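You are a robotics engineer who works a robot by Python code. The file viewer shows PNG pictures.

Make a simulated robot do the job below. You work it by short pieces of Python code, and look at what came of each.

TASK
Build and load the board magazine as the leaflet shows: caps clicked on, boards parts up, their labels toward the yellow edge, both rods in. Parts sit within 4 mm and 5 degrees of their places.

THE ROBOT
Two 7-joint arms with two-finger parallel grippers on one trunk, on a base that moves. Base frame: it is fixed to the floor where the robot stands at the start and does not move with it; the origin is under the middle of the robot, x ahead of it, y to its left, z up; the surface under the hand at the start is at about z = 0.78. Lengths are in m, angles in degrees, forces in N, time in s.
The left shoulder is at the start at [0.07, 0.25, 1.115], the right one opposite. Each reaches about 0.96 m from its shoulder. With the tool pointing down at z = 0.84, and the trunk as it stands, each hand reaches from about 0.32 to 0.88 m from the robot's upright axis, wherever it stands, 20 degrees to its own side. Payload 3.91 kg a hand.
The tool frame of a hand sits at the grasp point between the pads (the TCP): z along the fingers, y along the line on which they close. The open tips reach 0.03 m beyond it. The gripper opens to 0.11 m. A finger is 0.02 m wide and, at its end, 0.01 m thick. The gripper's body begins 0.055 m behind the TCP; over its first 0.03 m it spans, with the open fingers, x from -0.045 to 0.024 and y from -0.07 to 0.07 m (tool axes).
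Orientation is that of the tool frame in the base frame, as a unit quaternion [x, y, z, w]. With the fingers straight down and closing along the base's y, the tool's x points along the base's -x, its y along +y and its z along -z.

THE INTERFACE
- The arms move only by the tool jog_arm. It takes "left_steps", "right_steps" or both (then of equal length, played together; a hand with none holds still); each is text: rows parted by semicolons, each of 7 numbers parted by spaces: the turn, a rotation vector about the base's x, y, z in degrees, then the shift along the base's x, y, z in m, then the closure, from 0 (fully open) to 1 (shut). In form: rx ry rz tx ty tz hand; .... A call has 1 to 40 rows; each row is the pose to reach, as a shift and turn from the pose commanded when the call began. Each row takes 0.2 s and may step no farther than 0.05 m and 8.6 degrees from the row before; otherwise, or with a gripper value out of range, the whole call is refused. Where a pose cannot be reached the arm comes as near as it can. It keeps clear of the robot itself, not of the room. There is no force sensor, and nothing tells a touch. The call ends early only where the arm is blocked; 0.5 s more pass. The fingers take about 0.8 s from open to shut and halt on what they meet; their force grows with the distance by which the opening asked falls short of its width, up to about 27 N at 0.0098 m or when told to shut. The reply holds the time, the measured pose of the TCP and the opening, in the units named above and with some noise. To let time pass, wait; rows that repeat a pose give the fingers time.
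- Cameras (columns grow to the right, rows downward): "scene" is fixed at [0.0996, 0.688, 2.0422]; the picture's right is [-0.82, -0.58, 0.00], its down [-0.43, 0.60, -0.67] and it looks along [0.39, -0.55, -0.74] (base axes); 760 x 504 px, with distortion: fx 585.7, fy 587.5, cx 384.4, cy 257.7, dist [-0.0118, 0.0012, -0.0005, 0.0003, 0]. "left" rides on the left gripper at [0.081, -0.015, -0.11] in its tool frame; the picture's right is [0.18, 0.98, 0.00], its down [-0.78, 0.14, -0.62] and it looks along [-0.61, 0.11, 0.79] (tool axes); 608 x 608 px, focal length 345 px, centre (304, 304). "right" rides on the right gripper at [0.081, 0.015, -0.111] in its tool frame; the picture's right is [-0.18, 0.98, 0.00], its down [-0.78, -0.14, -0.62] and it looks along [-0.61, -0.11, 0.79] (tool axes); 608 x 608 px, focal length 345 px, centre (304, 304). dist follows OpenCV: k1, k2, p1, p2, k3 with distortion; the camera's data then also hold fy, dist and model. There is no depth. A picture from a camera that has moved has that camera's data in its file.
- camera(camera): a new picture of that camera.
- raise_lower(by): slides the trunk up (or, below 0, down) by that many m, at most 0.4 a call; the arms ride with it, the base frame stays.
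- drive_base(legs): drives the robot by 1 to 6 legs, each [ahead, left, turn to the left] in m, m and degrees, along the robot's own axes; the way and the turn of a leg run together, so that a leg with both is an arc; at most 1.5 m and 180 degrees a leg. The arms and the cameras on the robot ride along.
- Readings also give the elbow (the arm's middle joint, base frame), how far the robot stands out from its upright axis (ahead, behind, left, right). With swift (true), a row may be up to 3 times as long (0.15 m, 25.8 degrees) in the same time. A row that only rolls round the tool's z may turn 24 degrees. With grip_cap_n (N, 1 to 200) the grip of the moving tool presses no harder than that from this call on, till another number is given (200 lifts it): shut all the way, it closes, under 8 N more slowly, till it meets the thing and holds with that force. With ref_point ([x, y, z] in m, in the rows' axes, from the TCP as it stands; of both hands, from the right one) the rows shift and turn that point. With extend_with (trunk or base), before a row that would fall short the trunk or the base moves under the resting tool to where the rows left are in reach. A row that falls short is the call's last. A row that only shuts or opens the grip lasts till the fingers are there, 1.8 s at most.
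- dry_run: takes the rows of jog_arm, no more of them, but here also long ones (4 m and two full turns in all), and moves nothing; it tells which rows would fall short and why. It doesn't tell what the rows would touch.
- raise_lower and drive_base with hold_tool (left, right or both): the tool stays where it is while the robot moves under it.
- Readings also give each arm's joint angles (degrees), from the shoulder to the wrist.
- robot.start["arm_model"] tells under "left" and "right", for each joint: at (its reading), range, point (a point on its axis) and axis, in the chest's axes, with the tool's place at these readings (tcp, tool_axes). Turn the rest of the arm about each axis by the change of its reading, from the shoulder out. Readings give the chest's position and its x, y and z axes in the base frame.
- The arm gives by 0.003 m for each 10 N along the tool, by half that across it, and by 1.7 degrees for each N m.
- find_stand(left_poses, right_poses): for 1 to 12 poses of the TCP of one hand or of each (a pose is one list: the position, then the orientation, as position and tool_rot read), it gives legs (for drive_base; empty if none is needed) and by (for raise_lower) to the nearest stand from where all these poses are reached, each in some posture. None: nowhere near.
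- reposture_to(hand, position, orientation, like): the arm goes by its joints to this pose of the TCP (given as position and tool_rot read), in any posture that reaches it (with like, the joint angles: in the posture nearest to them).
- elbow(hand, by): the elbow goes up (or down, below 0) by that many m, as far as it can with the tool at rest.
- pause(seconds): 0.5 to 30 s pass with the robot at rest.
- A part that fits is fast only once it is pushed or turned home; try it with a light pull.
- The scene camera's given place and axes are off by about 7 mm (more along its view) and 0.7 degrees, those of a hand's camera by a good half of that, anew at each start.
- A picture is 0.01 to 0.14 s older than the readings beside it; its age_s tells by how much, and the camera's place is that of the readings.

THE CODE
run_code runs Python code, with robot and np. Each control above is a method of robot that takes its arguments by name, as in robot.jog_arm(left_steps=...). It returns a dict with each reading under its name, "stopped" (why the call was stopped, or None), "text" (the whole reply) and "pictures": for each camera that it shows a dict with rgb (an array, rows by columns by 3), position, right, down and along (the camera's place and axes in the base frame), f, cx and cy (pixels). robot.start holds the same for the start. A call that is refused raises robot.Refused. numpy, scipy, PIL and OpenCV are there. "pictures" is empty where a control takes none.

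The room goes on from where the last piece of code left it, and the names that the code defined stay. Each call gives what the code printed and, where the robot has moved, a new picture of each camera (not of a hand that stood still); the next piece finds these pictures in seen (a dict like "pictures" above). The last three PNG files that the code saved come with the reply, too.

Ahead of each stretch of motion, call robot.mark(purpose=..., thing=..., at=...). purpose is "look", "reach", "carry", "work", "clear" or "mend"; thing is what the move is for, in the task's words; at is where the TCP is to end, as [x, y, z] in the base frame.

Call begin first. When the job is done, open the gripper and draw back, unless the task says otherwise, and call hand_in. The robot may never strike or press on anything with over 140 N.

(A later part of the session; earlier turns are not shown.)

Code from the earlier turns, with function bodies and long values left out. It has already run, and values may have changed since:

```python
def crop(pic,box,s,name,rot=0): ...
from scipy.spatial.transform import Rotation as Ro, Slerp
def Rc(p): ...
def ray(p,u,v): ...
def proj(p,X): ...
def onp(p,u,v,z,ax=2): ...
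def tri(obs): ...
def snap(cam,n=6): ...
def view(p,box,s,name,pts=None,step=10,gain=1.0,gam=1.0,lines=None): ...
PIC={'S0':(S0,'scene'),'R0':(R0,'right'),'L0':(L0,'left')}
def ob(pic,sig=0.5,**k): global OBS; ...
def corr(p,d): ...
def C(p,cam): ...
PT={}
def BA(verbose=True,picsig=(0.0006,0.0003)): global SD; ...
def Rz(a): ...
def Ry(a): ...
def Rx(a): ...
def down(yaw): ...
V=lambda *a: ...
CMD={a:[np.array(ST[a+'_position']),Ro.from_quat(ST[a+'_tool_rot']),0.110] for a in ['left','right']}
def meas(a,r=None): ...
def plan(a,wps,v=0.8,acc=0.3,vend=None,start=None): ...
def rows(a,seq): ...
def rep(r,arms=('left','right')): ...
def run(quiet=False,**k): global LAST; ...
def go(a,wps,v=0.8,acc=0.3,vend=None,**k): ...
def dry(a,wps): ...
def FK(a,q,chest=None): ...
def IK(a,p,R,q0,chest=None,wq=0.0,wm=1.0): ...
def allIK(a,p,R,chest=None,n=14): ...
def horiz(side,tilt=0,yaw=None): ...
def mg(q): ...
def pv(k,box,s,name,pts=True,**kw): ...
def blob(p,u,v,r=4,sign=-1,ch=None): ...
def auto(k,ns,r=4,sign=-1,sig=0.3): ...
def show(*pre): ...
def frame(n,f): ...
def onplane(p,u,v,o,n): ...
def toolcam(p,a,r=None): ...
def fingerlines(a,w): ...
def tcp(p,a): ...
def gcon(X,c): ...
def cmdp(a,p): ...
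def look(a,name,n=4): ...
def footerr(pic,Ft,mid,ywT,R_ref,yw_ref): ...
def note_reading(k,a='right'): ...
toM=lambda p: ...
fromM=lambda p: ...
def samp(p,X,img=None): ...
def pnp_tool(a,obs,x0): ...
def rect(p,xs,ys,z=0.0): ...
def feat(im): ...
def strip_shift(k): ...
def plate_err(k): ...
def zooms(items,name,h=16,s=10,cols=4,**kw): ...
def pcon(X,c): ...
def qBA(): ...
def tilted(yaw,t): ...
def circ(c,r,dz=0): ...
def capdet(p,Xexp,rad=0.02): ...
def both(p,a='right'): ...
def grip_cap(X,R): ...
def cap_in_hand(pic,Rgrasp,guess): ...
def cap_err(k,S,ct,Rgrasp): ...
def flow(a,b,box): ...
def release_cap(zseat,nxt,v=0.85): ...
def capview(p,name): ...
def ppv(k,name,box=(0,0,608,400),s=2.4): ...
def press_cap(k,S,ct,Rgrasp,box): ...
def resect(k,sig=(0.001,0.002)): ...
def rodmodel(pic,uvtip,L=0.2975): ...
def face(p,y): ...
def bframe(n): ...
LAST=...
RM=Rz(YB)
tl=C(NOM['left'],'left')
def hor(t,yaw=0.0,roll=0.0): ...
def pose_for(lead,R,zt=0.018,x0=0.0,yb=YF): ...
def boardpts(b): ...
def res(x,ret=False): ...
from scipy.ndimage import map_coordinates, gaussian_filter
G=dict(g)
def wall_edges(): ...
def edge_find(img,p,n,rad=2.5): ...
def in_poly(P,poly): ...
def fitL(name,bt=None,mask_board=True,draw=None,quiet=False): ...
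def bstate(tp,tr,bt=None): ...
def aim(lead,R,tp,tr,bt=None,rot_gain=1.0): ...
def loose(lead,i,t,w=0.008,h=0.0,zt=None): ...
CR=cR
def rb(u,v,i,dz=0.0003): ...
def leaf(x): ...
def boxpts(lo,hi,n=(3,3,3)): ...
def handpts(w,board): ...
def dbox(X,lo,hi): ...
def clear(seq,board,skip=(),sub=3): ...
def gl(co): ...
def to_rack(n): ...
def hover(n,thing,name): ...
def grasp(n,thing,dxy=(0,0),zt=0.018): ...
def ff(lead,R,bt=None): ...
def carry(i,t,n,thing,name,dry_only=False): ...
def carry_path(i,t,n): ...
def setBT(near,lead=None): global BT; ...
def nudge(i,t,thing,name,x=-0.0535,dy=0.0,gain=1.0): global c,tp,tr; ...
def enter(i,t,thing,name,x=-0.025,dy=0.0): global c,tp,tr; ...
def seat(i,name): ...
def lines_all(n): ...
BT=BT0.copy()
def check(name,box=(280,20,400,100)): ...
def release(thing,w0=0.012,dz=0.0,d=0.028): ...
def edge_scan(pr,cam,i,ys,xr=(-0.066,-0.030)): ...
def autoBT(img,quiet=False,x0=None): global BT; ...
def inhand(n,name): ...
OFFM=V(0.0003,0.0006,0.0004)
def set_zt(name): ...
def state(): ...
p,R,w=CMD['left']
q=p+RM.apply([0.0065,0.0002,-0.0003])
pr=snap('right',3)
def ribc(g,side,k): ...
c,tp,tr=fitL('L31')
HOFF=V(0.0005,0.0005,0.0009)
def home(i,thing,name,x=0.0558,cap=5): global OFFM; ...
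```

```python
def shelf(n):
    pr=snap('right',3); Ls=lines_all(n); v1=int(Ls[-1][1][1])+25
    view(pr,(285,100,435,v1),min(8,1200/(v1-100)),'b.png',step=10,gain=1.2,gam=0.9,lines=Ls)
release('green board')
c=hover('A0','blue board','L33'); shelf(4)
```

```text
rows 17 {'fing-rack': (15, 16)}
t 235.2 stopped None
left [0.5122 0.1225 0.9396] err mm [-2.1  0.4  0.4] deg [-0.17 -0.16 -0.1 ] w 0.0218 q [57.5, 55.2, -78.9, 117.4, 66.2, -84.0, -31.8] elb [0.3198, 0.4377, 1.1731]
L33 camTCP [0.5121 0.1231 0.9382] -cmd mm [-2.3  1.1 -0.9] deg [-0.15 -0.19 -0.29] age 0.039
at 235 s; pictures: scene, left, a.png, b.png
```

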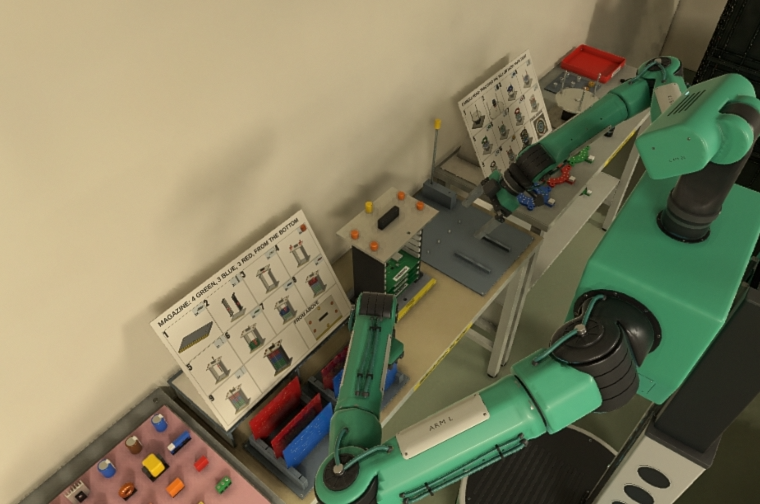

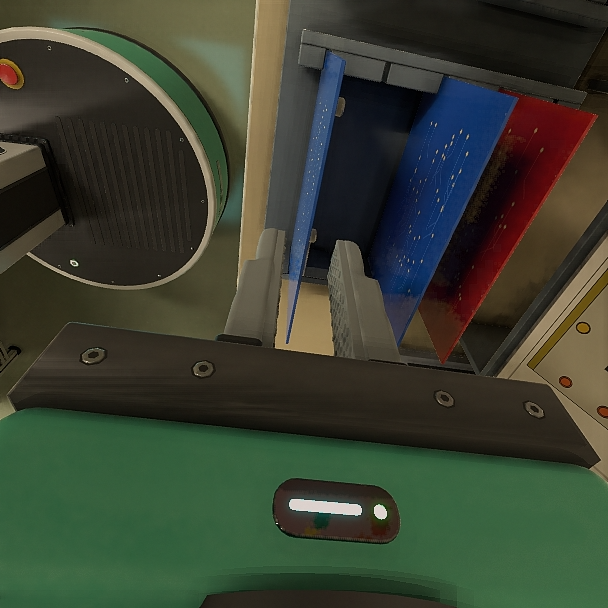

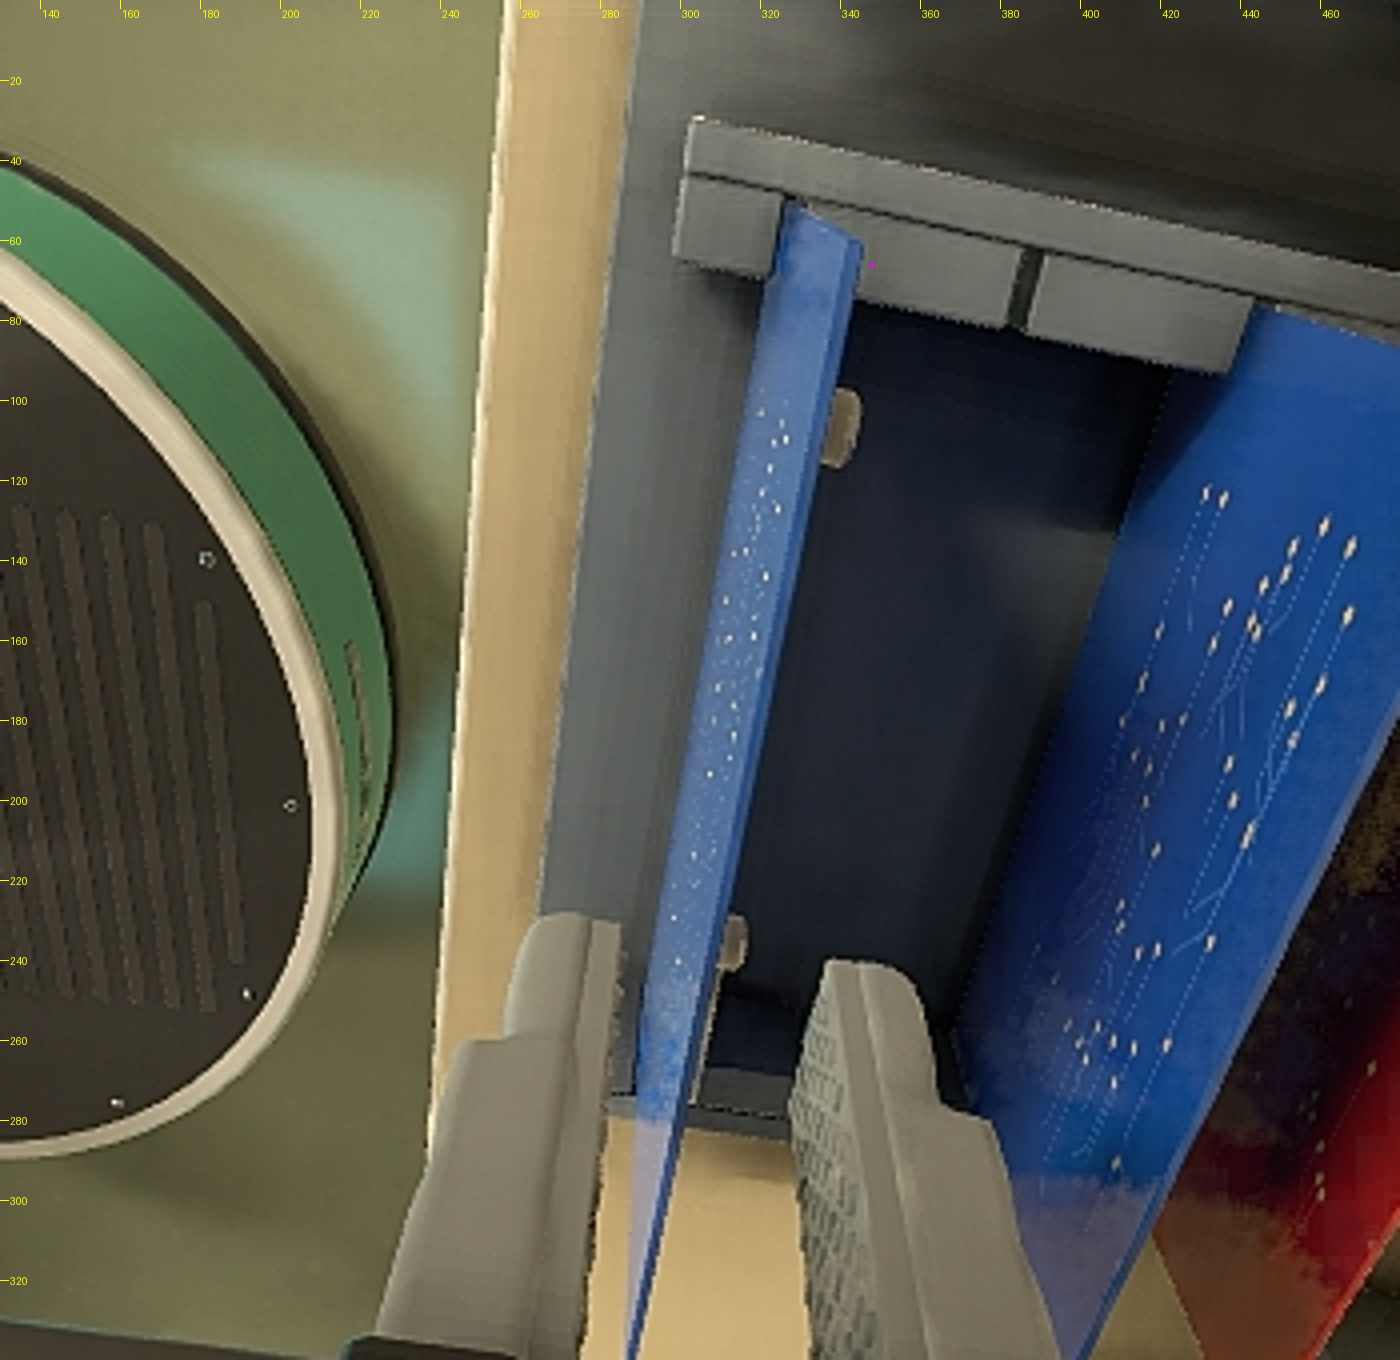

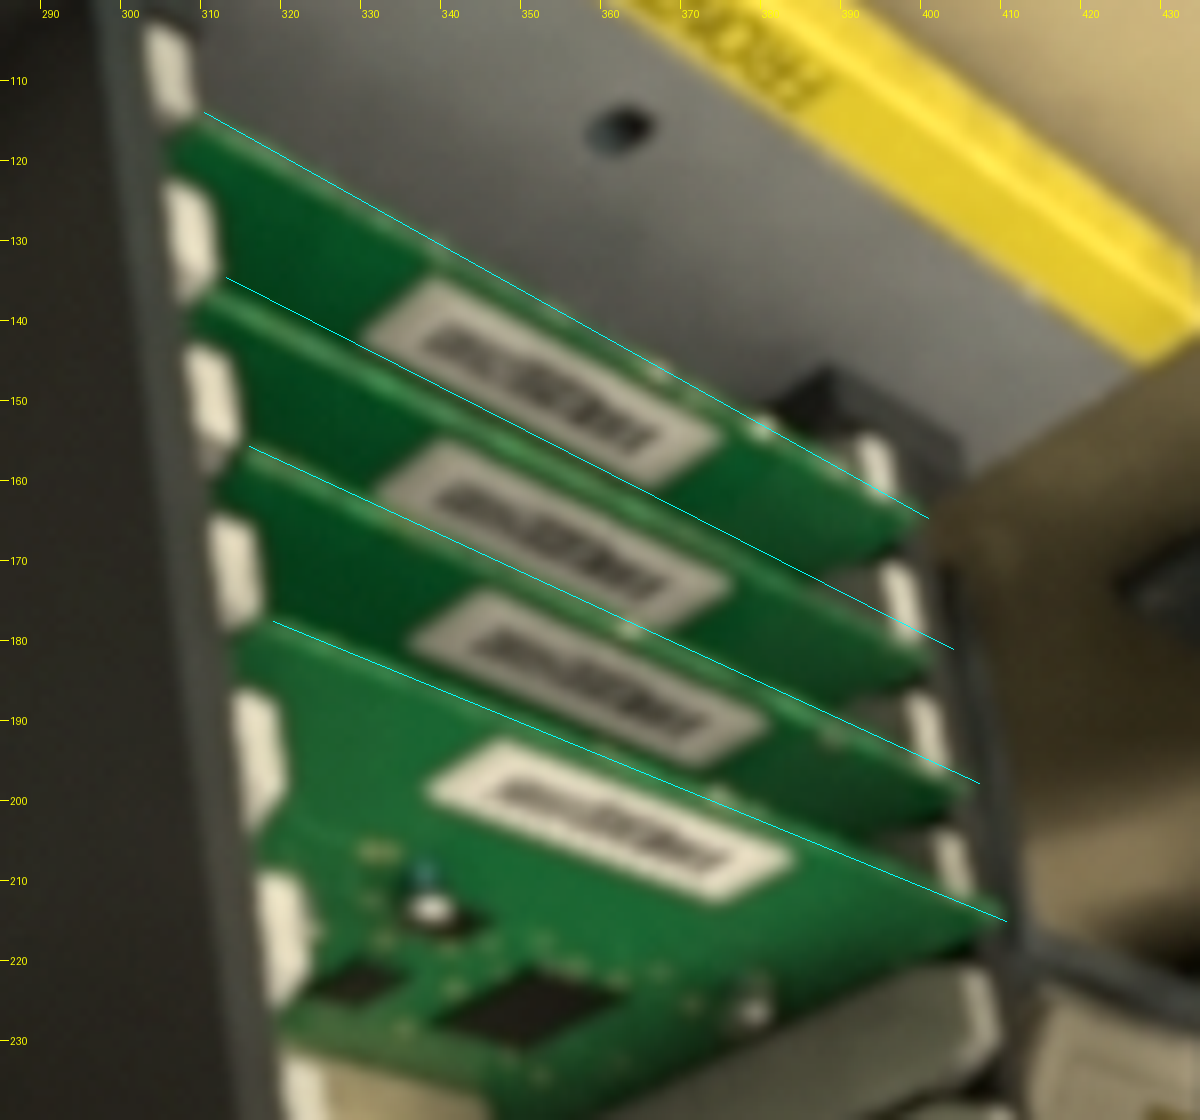

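```python
grasp('A0','blue board',(0.0005,0.0)); inhand('A0','L34'); set_zt('L34')
OFFM=V(0.0,0.0002,0.0006); DRM=V(-0.05,-0.1,0.3)
seq=plan('left',carry_path(4,0,'A0'),v=0.75,acc=0.3,vend=0.15); t_=robot.dry_run(left_steps=rows('left',seq))['text']; print(t_)
assert 'every row' in t_ and 0.0003<LAST['left_grip_width']<0.002
c,tp,tr=carry(4,0,'A0','blue board','L35')
pr=snap('right',3); view(pr,(260,60,560,280),4,'b.png',step=10)
```

```text
t 236.8 stopped None
left [0.5141 0.1237 0.9115] err mm [-0.7  1.6 -0.7] deg [ 0.1   0.56 -0.19] w 0.0009 q [55.6, 54.0, -80.0, 114.5, 64.6, -82.2, -32.8] elb [0.3169, 0.432, 1.1638]
L34 camTCP [0.5143 0.1215 0.9118] -cmd mm [-0.5 -0.6 -0.4] deg [ 0.04  0.52 -0.36] age 0.046
x0 guess 1.1
BT [ 2.4 -0.9 17.9] [ 0.85 -1.2   0.04] n 27 med 0.18 [[355.3, 58.3], [327.2, 52.4]]
zt 16.3
every row is in reach
rows 22 {'board-table': (12, 0), 'board-wallL': (7, 21), 'board-wallR': (7, 21)}
t 241.6 stopped None
left [ 0.5031 -0.1565  0.9121] err mm [0.5 0.5 0.5] deg [ 0.19 -0.02 -0.21] w 0.0008 q [37.7, 16.4, -101.9, 102.1, -55.5, -93.6, 10.2] elb [0.3445, 0.2158, 0.995]
L35 camTCP [ 0.5038 -0.1582  0.9113] -cmd mm [ 1.1 -1.2 -0.3] deg [ 0.33  0.07 -0.31] age 0.017
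BT [ 2.1 -1.  16.2] [ 0.09 -1.32  0.06] n 27 med 0.11 [[355.3, 59.8], [329.5, 54.2]]
L35 n 168 med res 0.17 e [-0.07  0.09 -0.02] [-0.2 -0.4 -1. ] tcp-cmd(M) mm [ 0.5 -0.4 -0.5] deg [ 0.26  0.02 -0.36]
lead mid [-57.6  -3.4 116.4] left-right dx,dz [3.8 0.6]
label mid [-167.5   -0.5  116.5] left-right dx,dz [3.8 0.6]
at 242 s; pictures: scene, left, c.png, a.png, b.png
```

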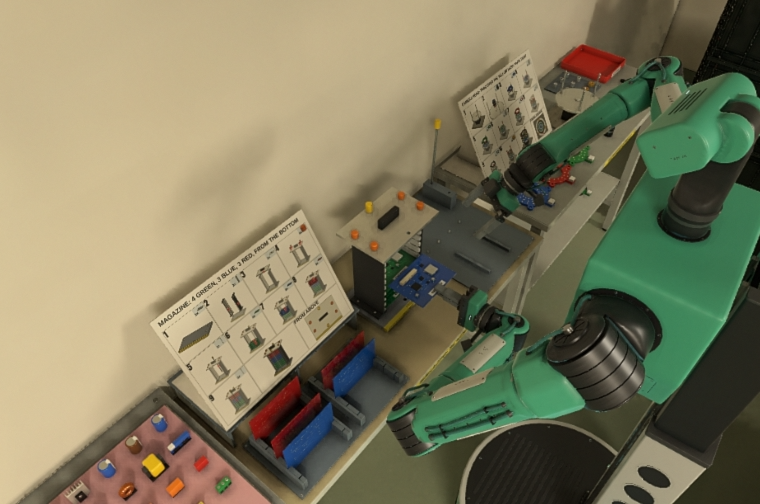

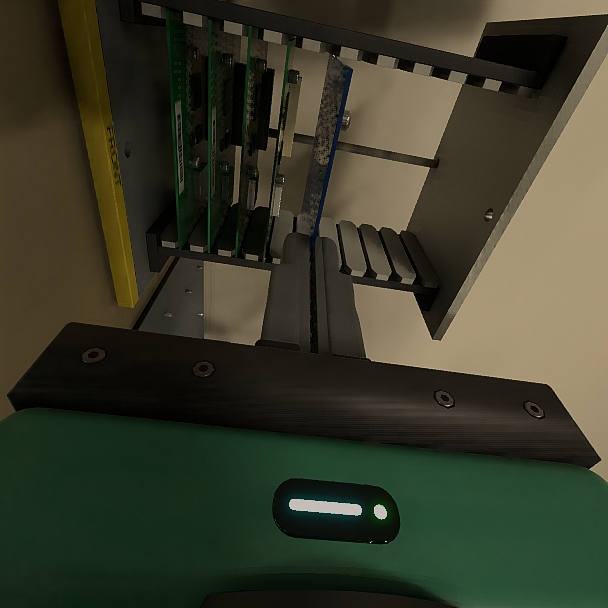

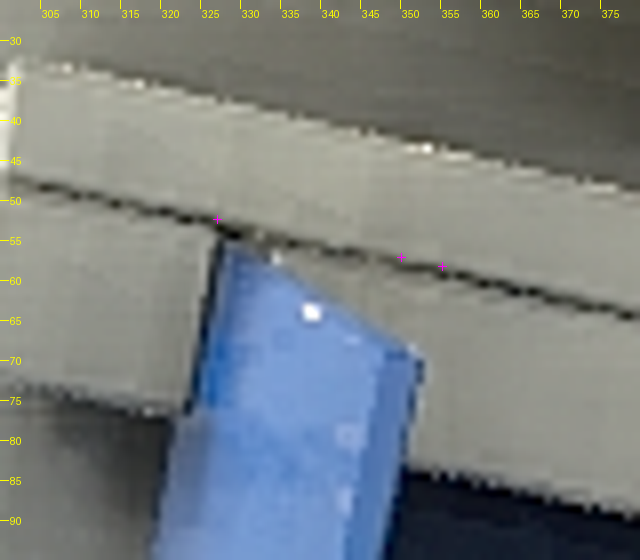

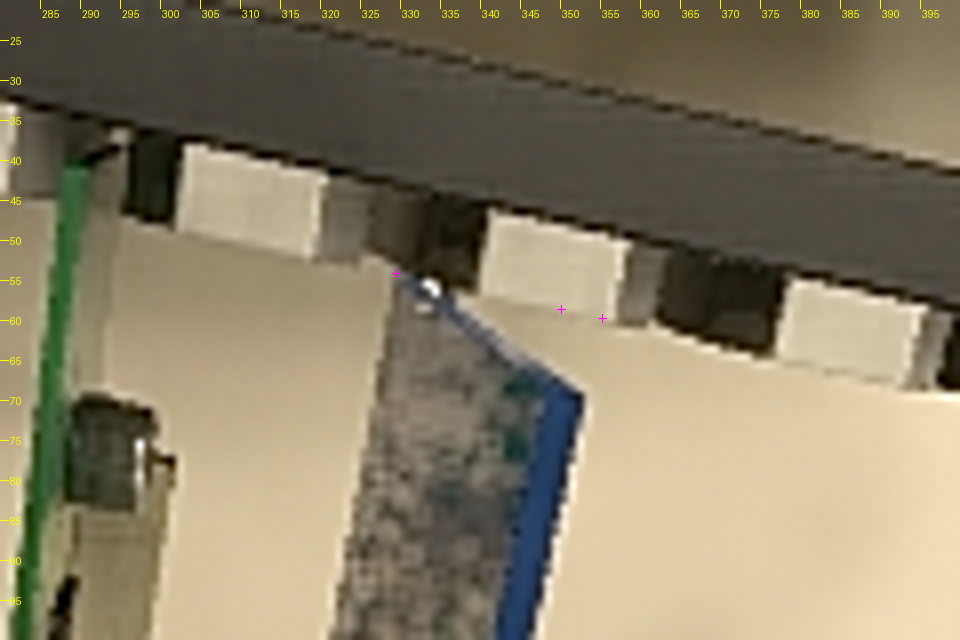

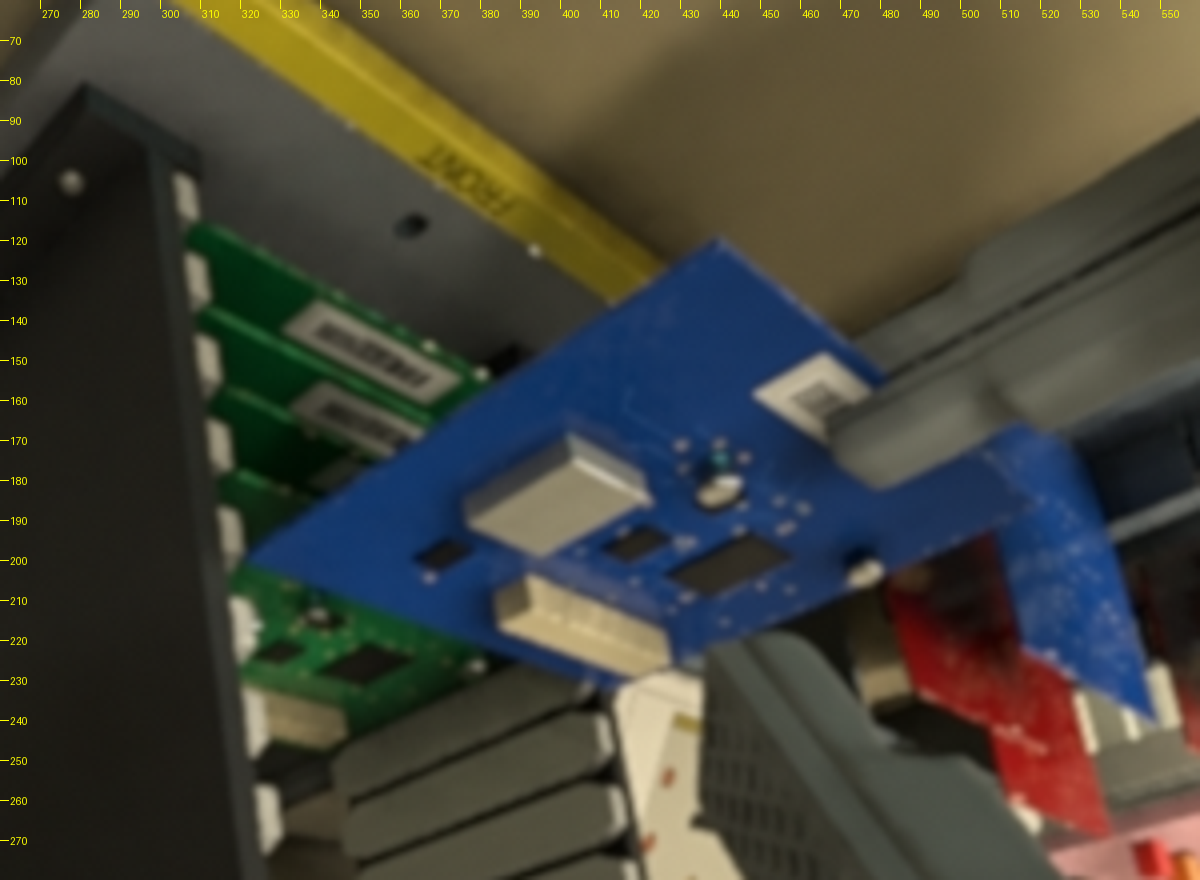

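```python
_autoBT=autoBT
def autoBT(img,x0=None):
    global BT
    import contextlib, io as _io
    best=None
    for g0 in ([BT[0]] if x0 is None else [])+list(np.arange(-0.003,0.0031,0.001)):
        f_=_io.StringIO()
        with contextlib.redirect_stdout(f_): _autoBT(img,x0=g0)
        f=boardpts(BT); a,b_=proj(tl,[f(1,0,1),f(1,1,1)]); d=(b_-a)/np.linalg.norm(b_-a); n=np.array([-d[1],d[0]]); im=img.astype(float)
        def chroma(P): v=np.array([map_coordinates(im[...,ch],[P[:,1]-.5,P[:,0]-.5],order=1) for ch in range(3)]).T; return (v.max(1)-v.min(1))/(v.sum(1)+30)
        # the label edge's face must be strongly coloured just below the corner and not above it
        a2,b2=proj(tl,[f(1,0,0),f(-1,0,0)]); d2=(b2-a2)/np.linalg.norm(b2-a2)
        sc=chroma(a2+np.outer(np.arange(1.5,6),d2)).mean()-chroma(a2-np.outer(np.arange(2.5,7),d2)).mean()-0.1*abs(np.degrees(BT[4]))
        if best is None or sc>best[0]: best=(sc,BT.copy(),f_.getvalue())
    BT=best[1]; print(best[2].strip(),'score',round(best[0],2))
for k in ('L34','L27','L28','L16','L35'): autoBT(PIC[k][0]['rgb'])
bstate(tp,tr)
assert abs(BT[0]+0.0006)<0.0006
nudge(4,0,'blue board','L36',x=-0.0535,dy=0.0002)
```

```text
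BT [-0.8 -1.  16.3] [ 0.88 -0.46 -0.03] n 28 med 0.16 [[352.7, 71.1], [326.2, 56.3]] score 0.17
BT [ 0.2 -1.1 16.3] [ 0.43  0.08 -0.04] n 28 med 0.11 [[353.5, 67.5], [328.4, 52.3]] score 0.21
BT [ 0.4 -1.1 16.3] [0.06 0.11 0.02] n 28 med 0.1 [[354.0, 67.0], [329.9, 52.1]] score 0.13
BT [ 1.1 -1.1 16.4] [-0.01  0.06  0.03] n 27 med 0.1 [[354.4, 64.1], [330.3, 50.8]] score 0.17
BT [-0.4 -1.  16.3] [ 0.07 -0.09  0.02] n 28 med 0.11 [[353.4, 69.8], [329.5, 54.5]] score 0.17
lead mid [-57.5  -3.5 116.4] left-right dx,dz [0.6 0.5]
label mid [-167.4   -3.   116.4] left-right dx,dz [0.6 0.5]
step mm [ 4.   3.1 -0.1]
t 242.2 stopped None
left [ 0.5079 -0.1543  0.9117] err mm [ 1.1 -0.2  0.2] deg [-0.15 -0.15  0.11] w 0.0008 q [37.8, 16.6, -101.5, 101.9, -55.4, -93.5, 10.7] elb [0.3455, 0.2158, 0.996]
L36 camTCP [ 0.5077 -0.1541  0.9106] -cmd mm [ 0.9 -0.  -0.9] deg [ 0.1  -0.07  0.16] age 0.036
BT [-0.6 -1.1 16.3] [0.05 0.18 0.01] n 24 med 0.13 [[353.1, 70.8], [329.6, 54.0]] score 0.19
L36 n 171 med res 0.17 e [-0.18  0.07 -0.03] [ 0.2  0.1 -0.2] tcp-cmd(M) mm [ 0.5 -0.2 -0.4] deg [ 0.04 -0.13 -0.01]
lead mid [-53.5   1.2 116.7] left-right dx,dz [-1.3 -0.4]
label mid [-163.4    0.2  116.4] left-right dx,dz [-1.3 -0.4]
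at 242 s; pictures: scene, left, a.png
```

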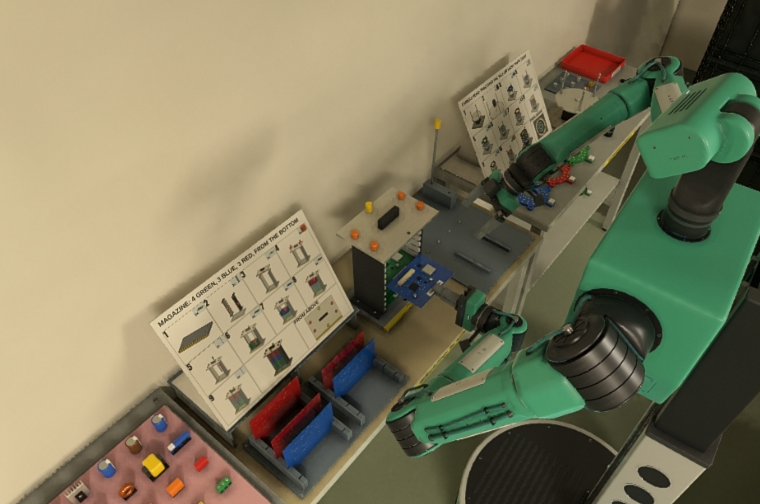

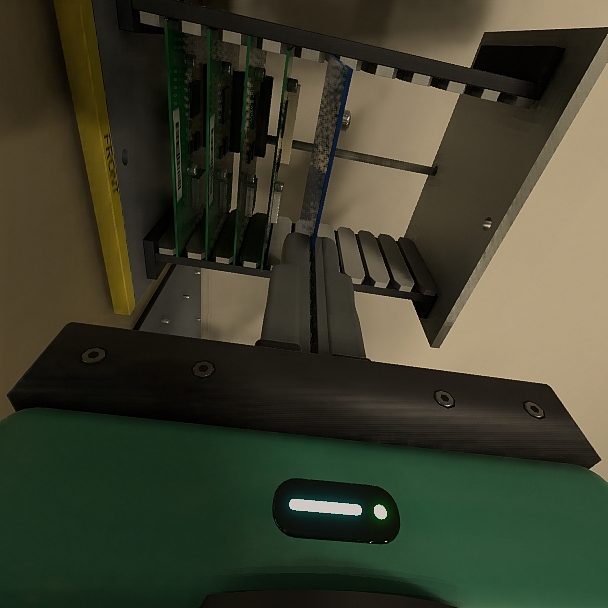

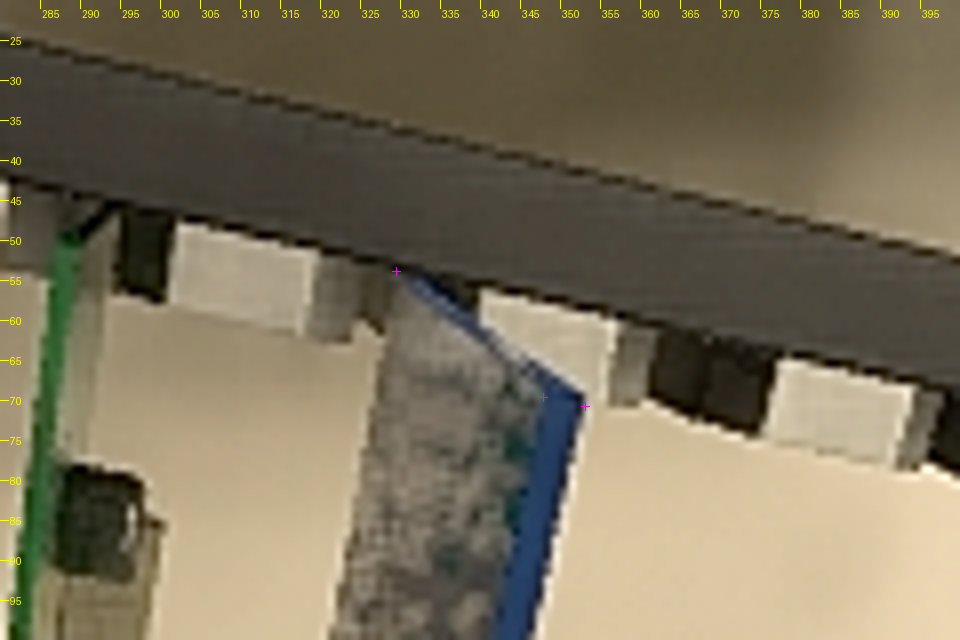

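```python
def mouth(i,thing,name,dy,x=-0.0445):
    global c,tp,tr
    L,sk=state(); p,R,w=CMD['left']; z=G['z0']+0.022*i
    d=V(x-L[0],dy,np.clip(z-L[2],-0.002,0.002)*0.7); print('step',(d*1e3).round(1))
    Q=p+RM.apply([0.0008,d[1],d[2]]); P=p+RM.apply(d)
    robot.mark(purpose='carry',thing=thing,at=ff([0.056,0,z],hor(0))[0].tolist())
    run(left=([(Q,R,0.0)] if abs(dy)>0.0003 else [])+plan('left',[(P,R,None)],v=0.1,acc=0.05,start=(Q if abs(dy)>0.0003 else p,R,0.0)))
    c,tp,tr=check(name); L,sk=state()
    return L[0]>x-0.0022 and -0.0022<L[1]<0.0012
ok=mouth(4,'blue board','L37',-0.0014); print(ok)
```

```text
step [ 9.  -1.4 -0.3]
t 243.5 stopped None
left [ 0.5119 -0.1551  0.9111] err mm [-3.9  0.9 -0.1] deg [-0.08  0.14 -0.29] w 0.0009 q [38.8, 16.5, -102.0, 101.7, -54.3, -93.1, 11.1] elb [0.351, 0.217, 0.9978]
L37 camTCP [ 0.5119 -0.1558  0.9092] -cmd mm [-3.8  0.2 -2. ] deg [ 0.04 -0.02 -0.39] age 0.042
BT [-0.3 -1.1 16.3] [ 0.07 -0.26  0.02] n 28 med 0.08 [[353.3, 69.6], [329.3, 55.2]] score 0.15
L37 n 177 med res 0.15 e [-0.2  -0.04 -0.03] [ 1.4  0.7 -0.5] tcp-cmd(M) mm [-5.  -0.4 -0.6] deg [ 0.04  0.   -0.59]
lead mid [-50.   -2.2 115.9] left-right dx,dz [ 1.3 -0.3]
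label mid [-159.8   -1.2  115.9] left-right dx,dz [ 1.3 -0.3]
False
at 244 s; pictures: scene, left, a.png
```

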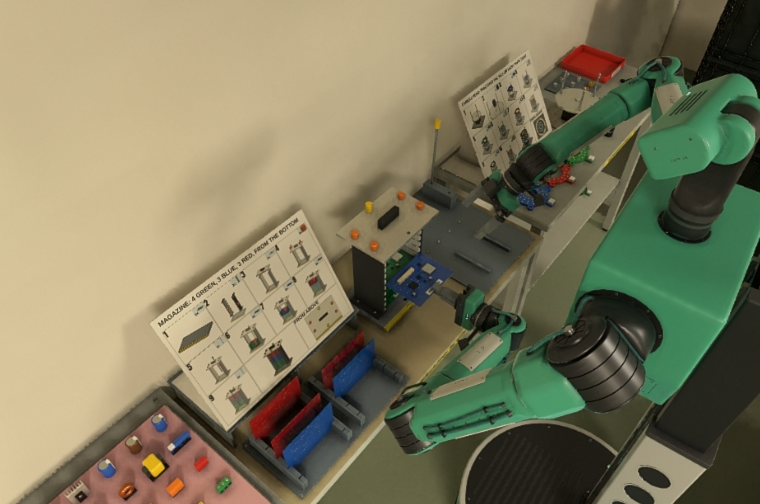

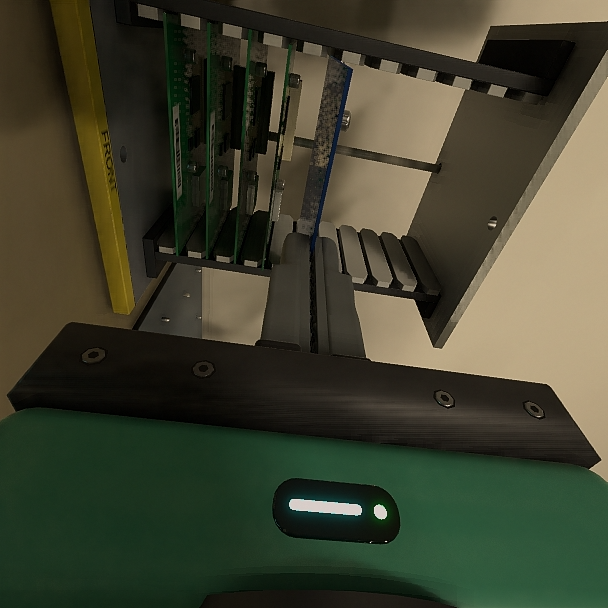

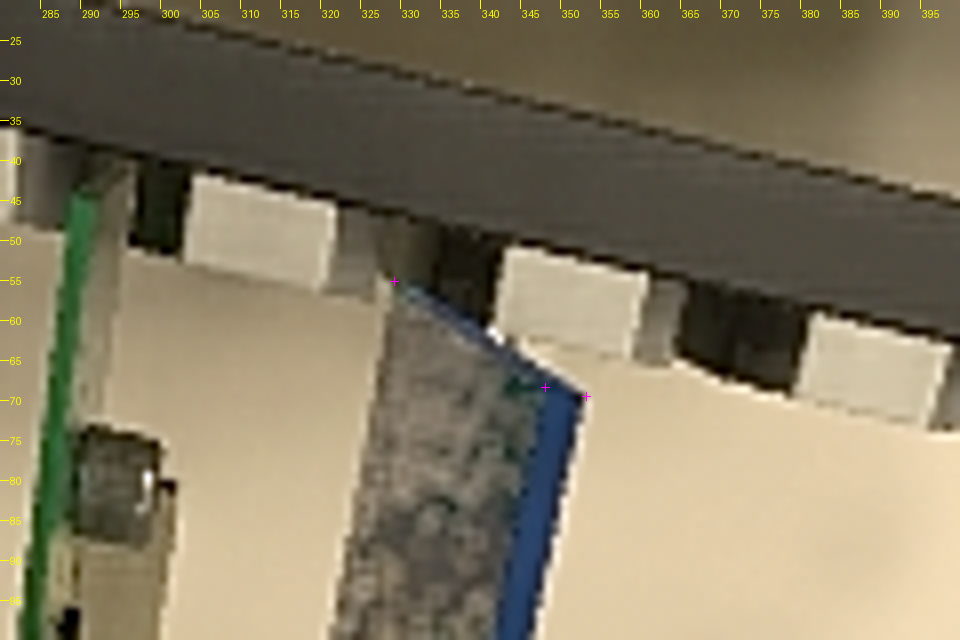

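```python
autoBT(PIC['L36'][0]['rgb']); BT[0]=-0.0004; BT[4]=np.radians(-0.05)
def bpose(x,y,z,yaw=0.0):
    f=boardpts(BT); Rt=hor(0,yaw)*Ro.from_rotvec(BT[3:6]).inv(); Rt=Ro.from_rotvec(RM.apply(DRM*[1,1,0]),degrees=True)*Rt
    return fromM([x,y+G['yc'],z])-Rt.apply(f(0,1,0)),Rt
def cmdlead():
    f=boardpts(BT); p,R,w=CMD['left']; L=toM(p+R.apply(f(0,1,0)))-[0,G['yc'],0]; d=RM.inv().apply(R.apply(f(0,1,0)-f(0,0,0)))
    return (L*1e3).round(1),round(np.degrees(np.arctan2(d[1],d[0])),2)
print(cmdlead())
z=cmdlead()[0][2]/1e3
W_=[bpose(-0.0490,0.0003,z,-1.3),bpose(-0.0485,0.0016,z,-1.4),bpose(-0.041,0.0014,z,-1.0)]
for q in W_: print((RM.inv().apply(q[0]-CMD['left'][0])*1e3).round(1),(q[1]*CMD['left'][1].inv()).as_rotvec(degrees=True).round(2))
robot.mark(purpose='mend',thing='blue board',at=W_[-1][0].tolist())
seq=plan('left',[(*W_[0],0.0,0),(*W_[1],0.0,0),(*W_[2],0.0,0)],v=0.07,acc=0.05); print(len(seq))
run(left=seq)
c,tp,tr=check('L38')
pr=snap('right',3); view(pr,(270,60,430,260),6,'b.png',step=5,gain=1.4,gam=0.8,pts=proj(CR,[PT['bh_n'],PT['bp_nr']]+[fromM(x) for k in range(7) for x in ribc(G,-1,k)]))
```

```text
BT [-0.6 -1.1 16.3] [0.05 0.18 0.01] n 24 med 0.13 [[353.1, 70.8], [329.6, 54.0]] score 0.19
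(array([-45. ,  -0.2, 116.5]), np.float64(0.3))
[-4.   4.  -0.1] [ 0.14 -0.08 -1.6 ]
[-3.5  5.5 -0.1] [ 0.14 -0.08 -1.7 ]
[ 4.   4.5 -0.1] [ 0.14 -0.08 -1.3 ]
7
t 245.1 stopped None
left [ 0.5199 -0.1527  0.912 ] err mm [-0.1 -0.9  0.9] deg [ 0.12  0.2  -0.26] w 0.0008 q [39.5, 17.5, -101.8, 102.0, -54.1, -91.3, 11.3] elb [0.3528, 0.2235, 1.0027]
L38 camTCP [ 0.5202 -0.1526  0.9118] -cmd mm [ 0.1 -0.8  0.8] deg [ 0.23  0.09 -0.19] age 0.032
BT [-0.8 -1.1 16.3] [ 0.03  0.25 -0.02] n 24 med 0.11 [[352.9, 71.6], [329.6, 54.1]] score 0.17
L38 n 173 med res 0.18 e [-0.16 -0.03  0.02] [-0.   0.1 -0.6] tcp-cmd(M) mm [-0.6 -0.8  0.7] deg [ 0.26  0.09 -0.34]
lead mid [-41.6   0.  117. ] left-right dx,dz [2.7 0.5]
label mid [-151.5    2.   117. ] left-right dx,dz [2.7 0.5]
at 245 s; pictures: scene, left, a.png, b.png
```

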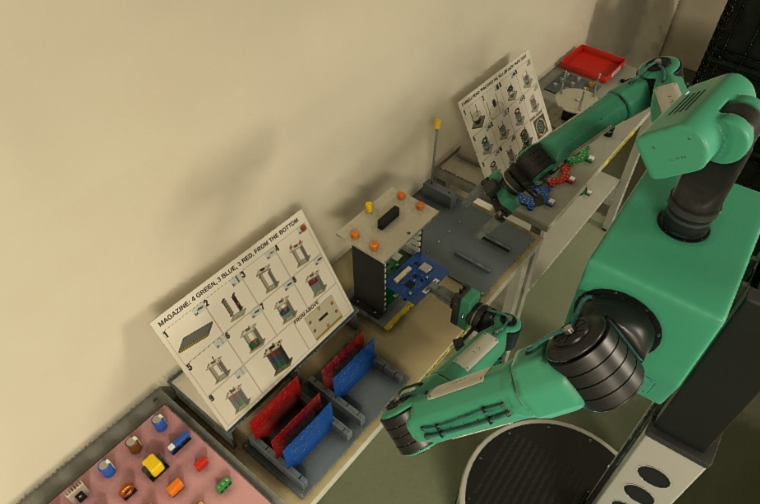

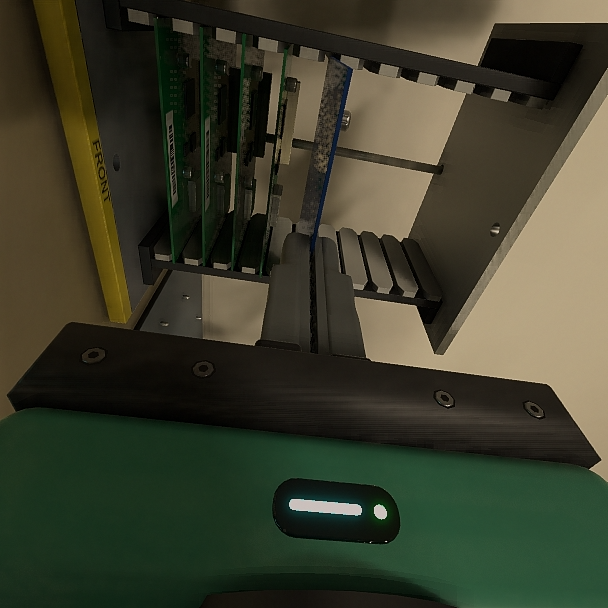

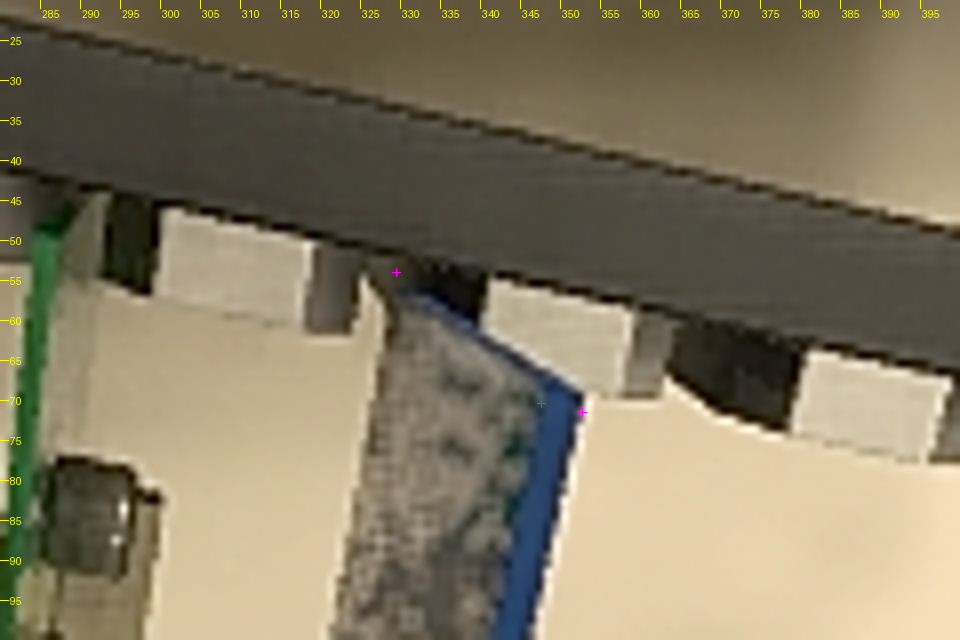

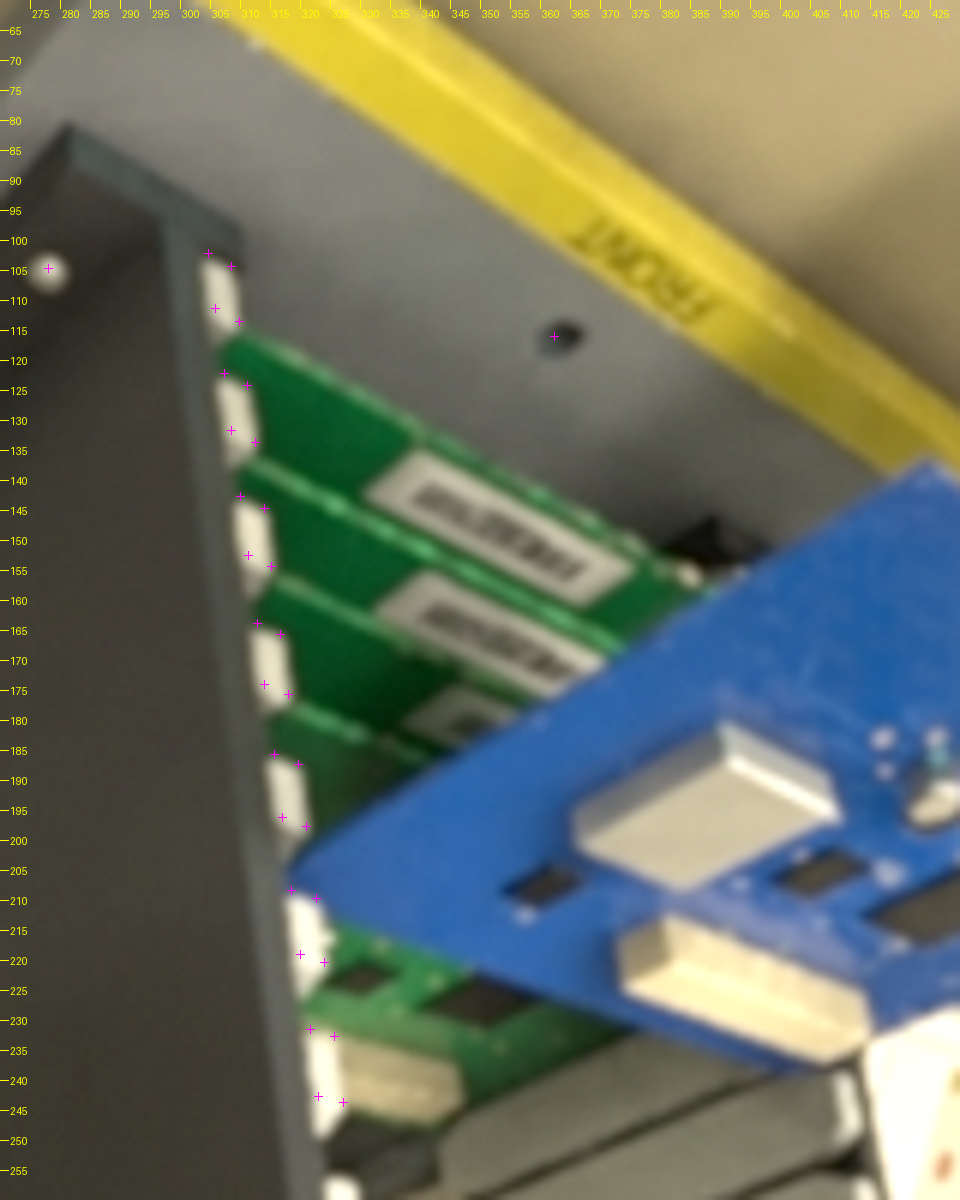

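```python
setBT((353.2,69.5),(329.4,54.9))
HOFF=V(0.0005,0.0005,0.0007)
def homeposes(i,x=0.0558):
    global OFFM
    z=G['z0']+0.022*i; keep=OFFM; OFFM=HOFF; A=ff([-0.018,-0.0002,z-0.0002],hor(0)); B=ff([x,0,z-0.0002],hor(0)); OFFM=keep
    return A,B
def home(i,thing,name,x=0.0558,cap=5):
    A,B=homeposes(i,x)
    robot.mark(purpose='carry',thing=thing,at=B[0].tolist())
    run(left=plan('left',[(*A,None,0.005),(*B,None)],v=0.4,acc=0.1,vend=0.08),grip_cap_n=cap)
    seat(i,name); keep=BT.copy()
    c_,tp_,tr_=fitL(name); bstate(tp_,tr_)
home(4,'blue board','L39')
```

```text
BT [-0.3 -1.1 16.4] [ 0.   -0.1   0.04]
t 247.3 stopped None
left [ 0.6174 -0.1616  0.9114] err mm [ 0.6 -1.  -0.2] deg [ 0.04  0.15 -0.12] w 0.0008 q [44.3, 14.5, -97.1, 90.4, -48.2, -82.5, 15.3] elb [0.3818, 0.2033, 1.0229]
L39 camTCP [ 0.6175 -0.1619  0.9104] -cmd mm [ 0.7 -1.3 -1.2] deg [ 0.08  0.03 -0.22] age 0.026
L39 n 75 med res 0.27 e [-0.2  -0.02  0.03] [ 1.   0.3 -0.6] tcp-cmd(M) mm [-0.2 -1.4 -0.2] deg [ 0.11 -0.01 -0.41]
lead mid [ 56.1  -1.1 116.8] left-right dx,dz [0.3 0.2]
label mid [-53.8  -0.9 116.6] left-right dx,dz [0.3 0.2]
at 247 s; pictures: scene, left, a.png, b.png
```

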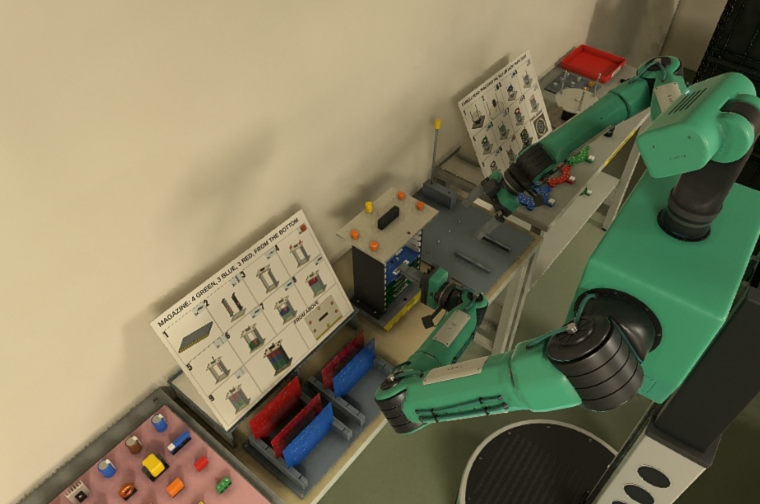

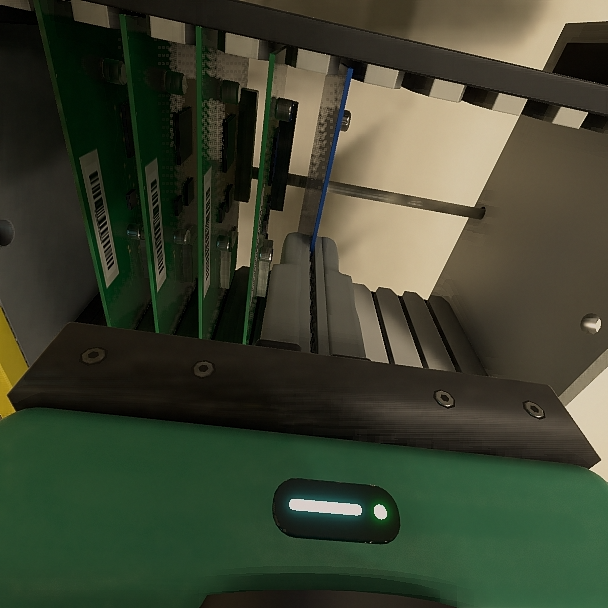

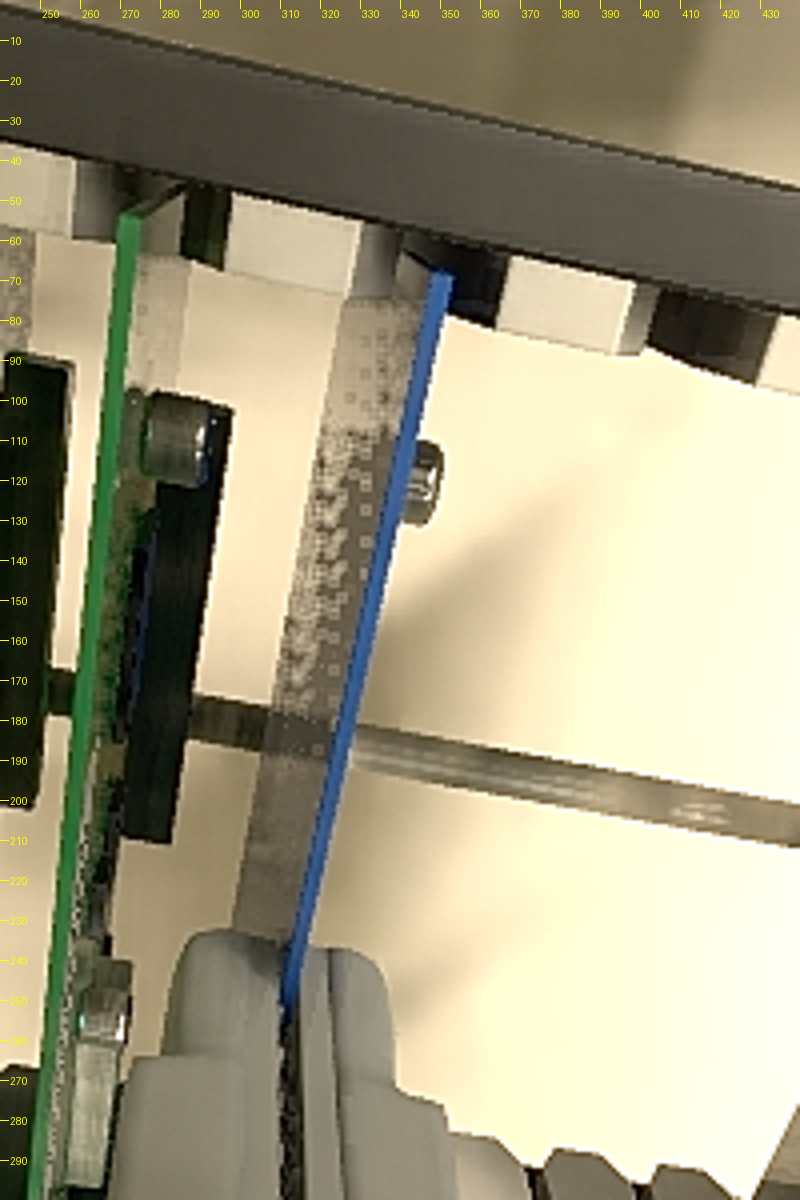

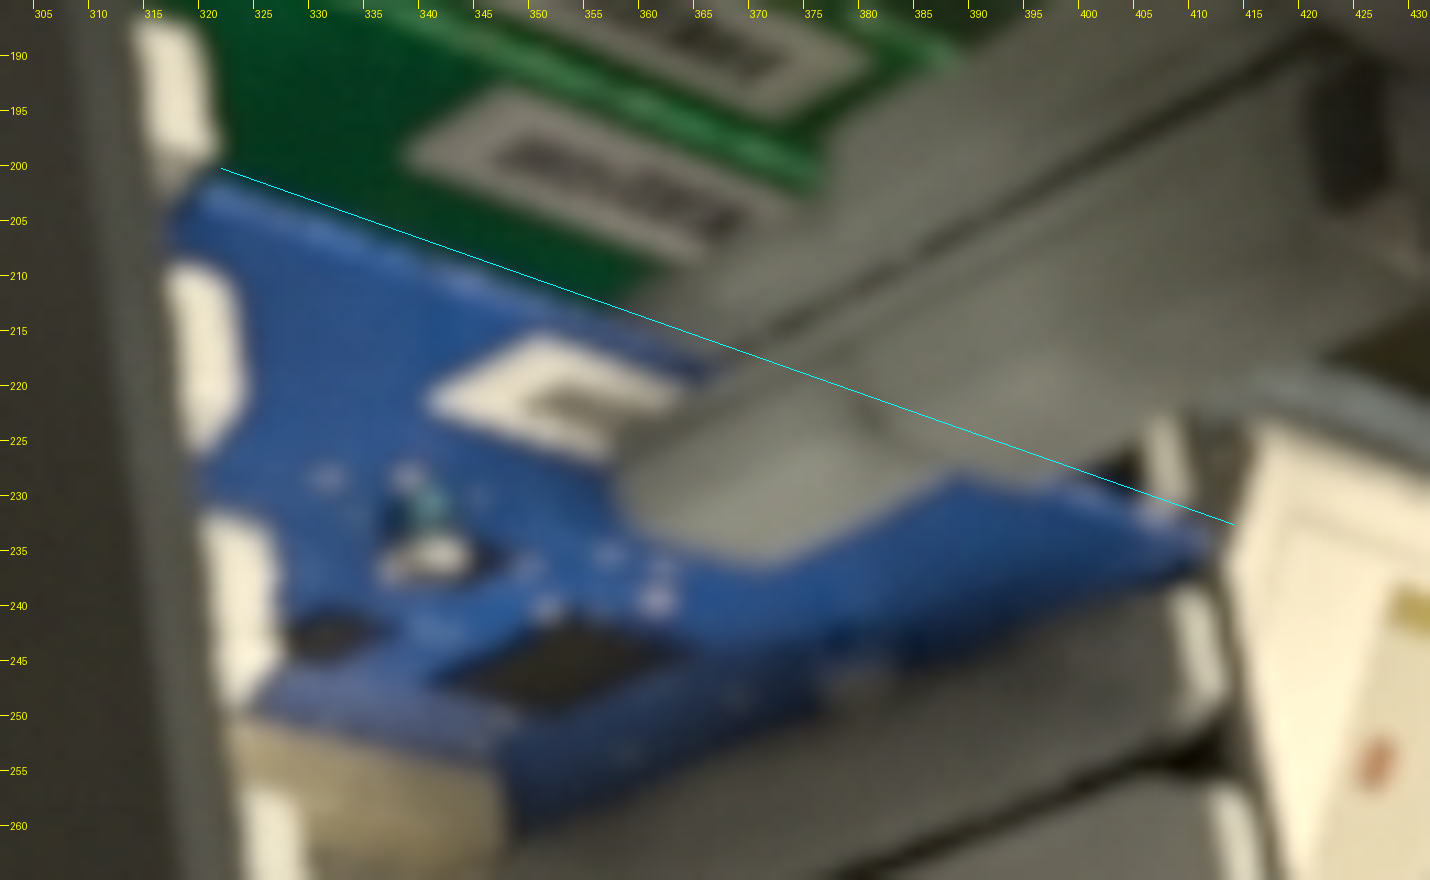

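```python
release('blue board')
c=hover('A2','blue board','L40'); shelf(5)
```

```text
rows 17 {'fing-rack': (15, 16)}
t 252.7 stopped None
left [0.5842 0.119  0.9382] err mm [ 1.8  0.9 -1. ] deg [-0.08 -0.08  0.06] w 0.0213 q [56.3, 48.1, -72.6, 104.8, 66.6, -87.2, -39.4] elb [0.3491, 0.4074, 1.155]
L40 camTCP [0.5824 0.1175 0.9369] -cmd mm [ 0.  -0.6 -2.3] deg [-0.05 -0.07 -0.03] age 0.033
at 253 s; pictures: scene, left, a.png, b.png
```

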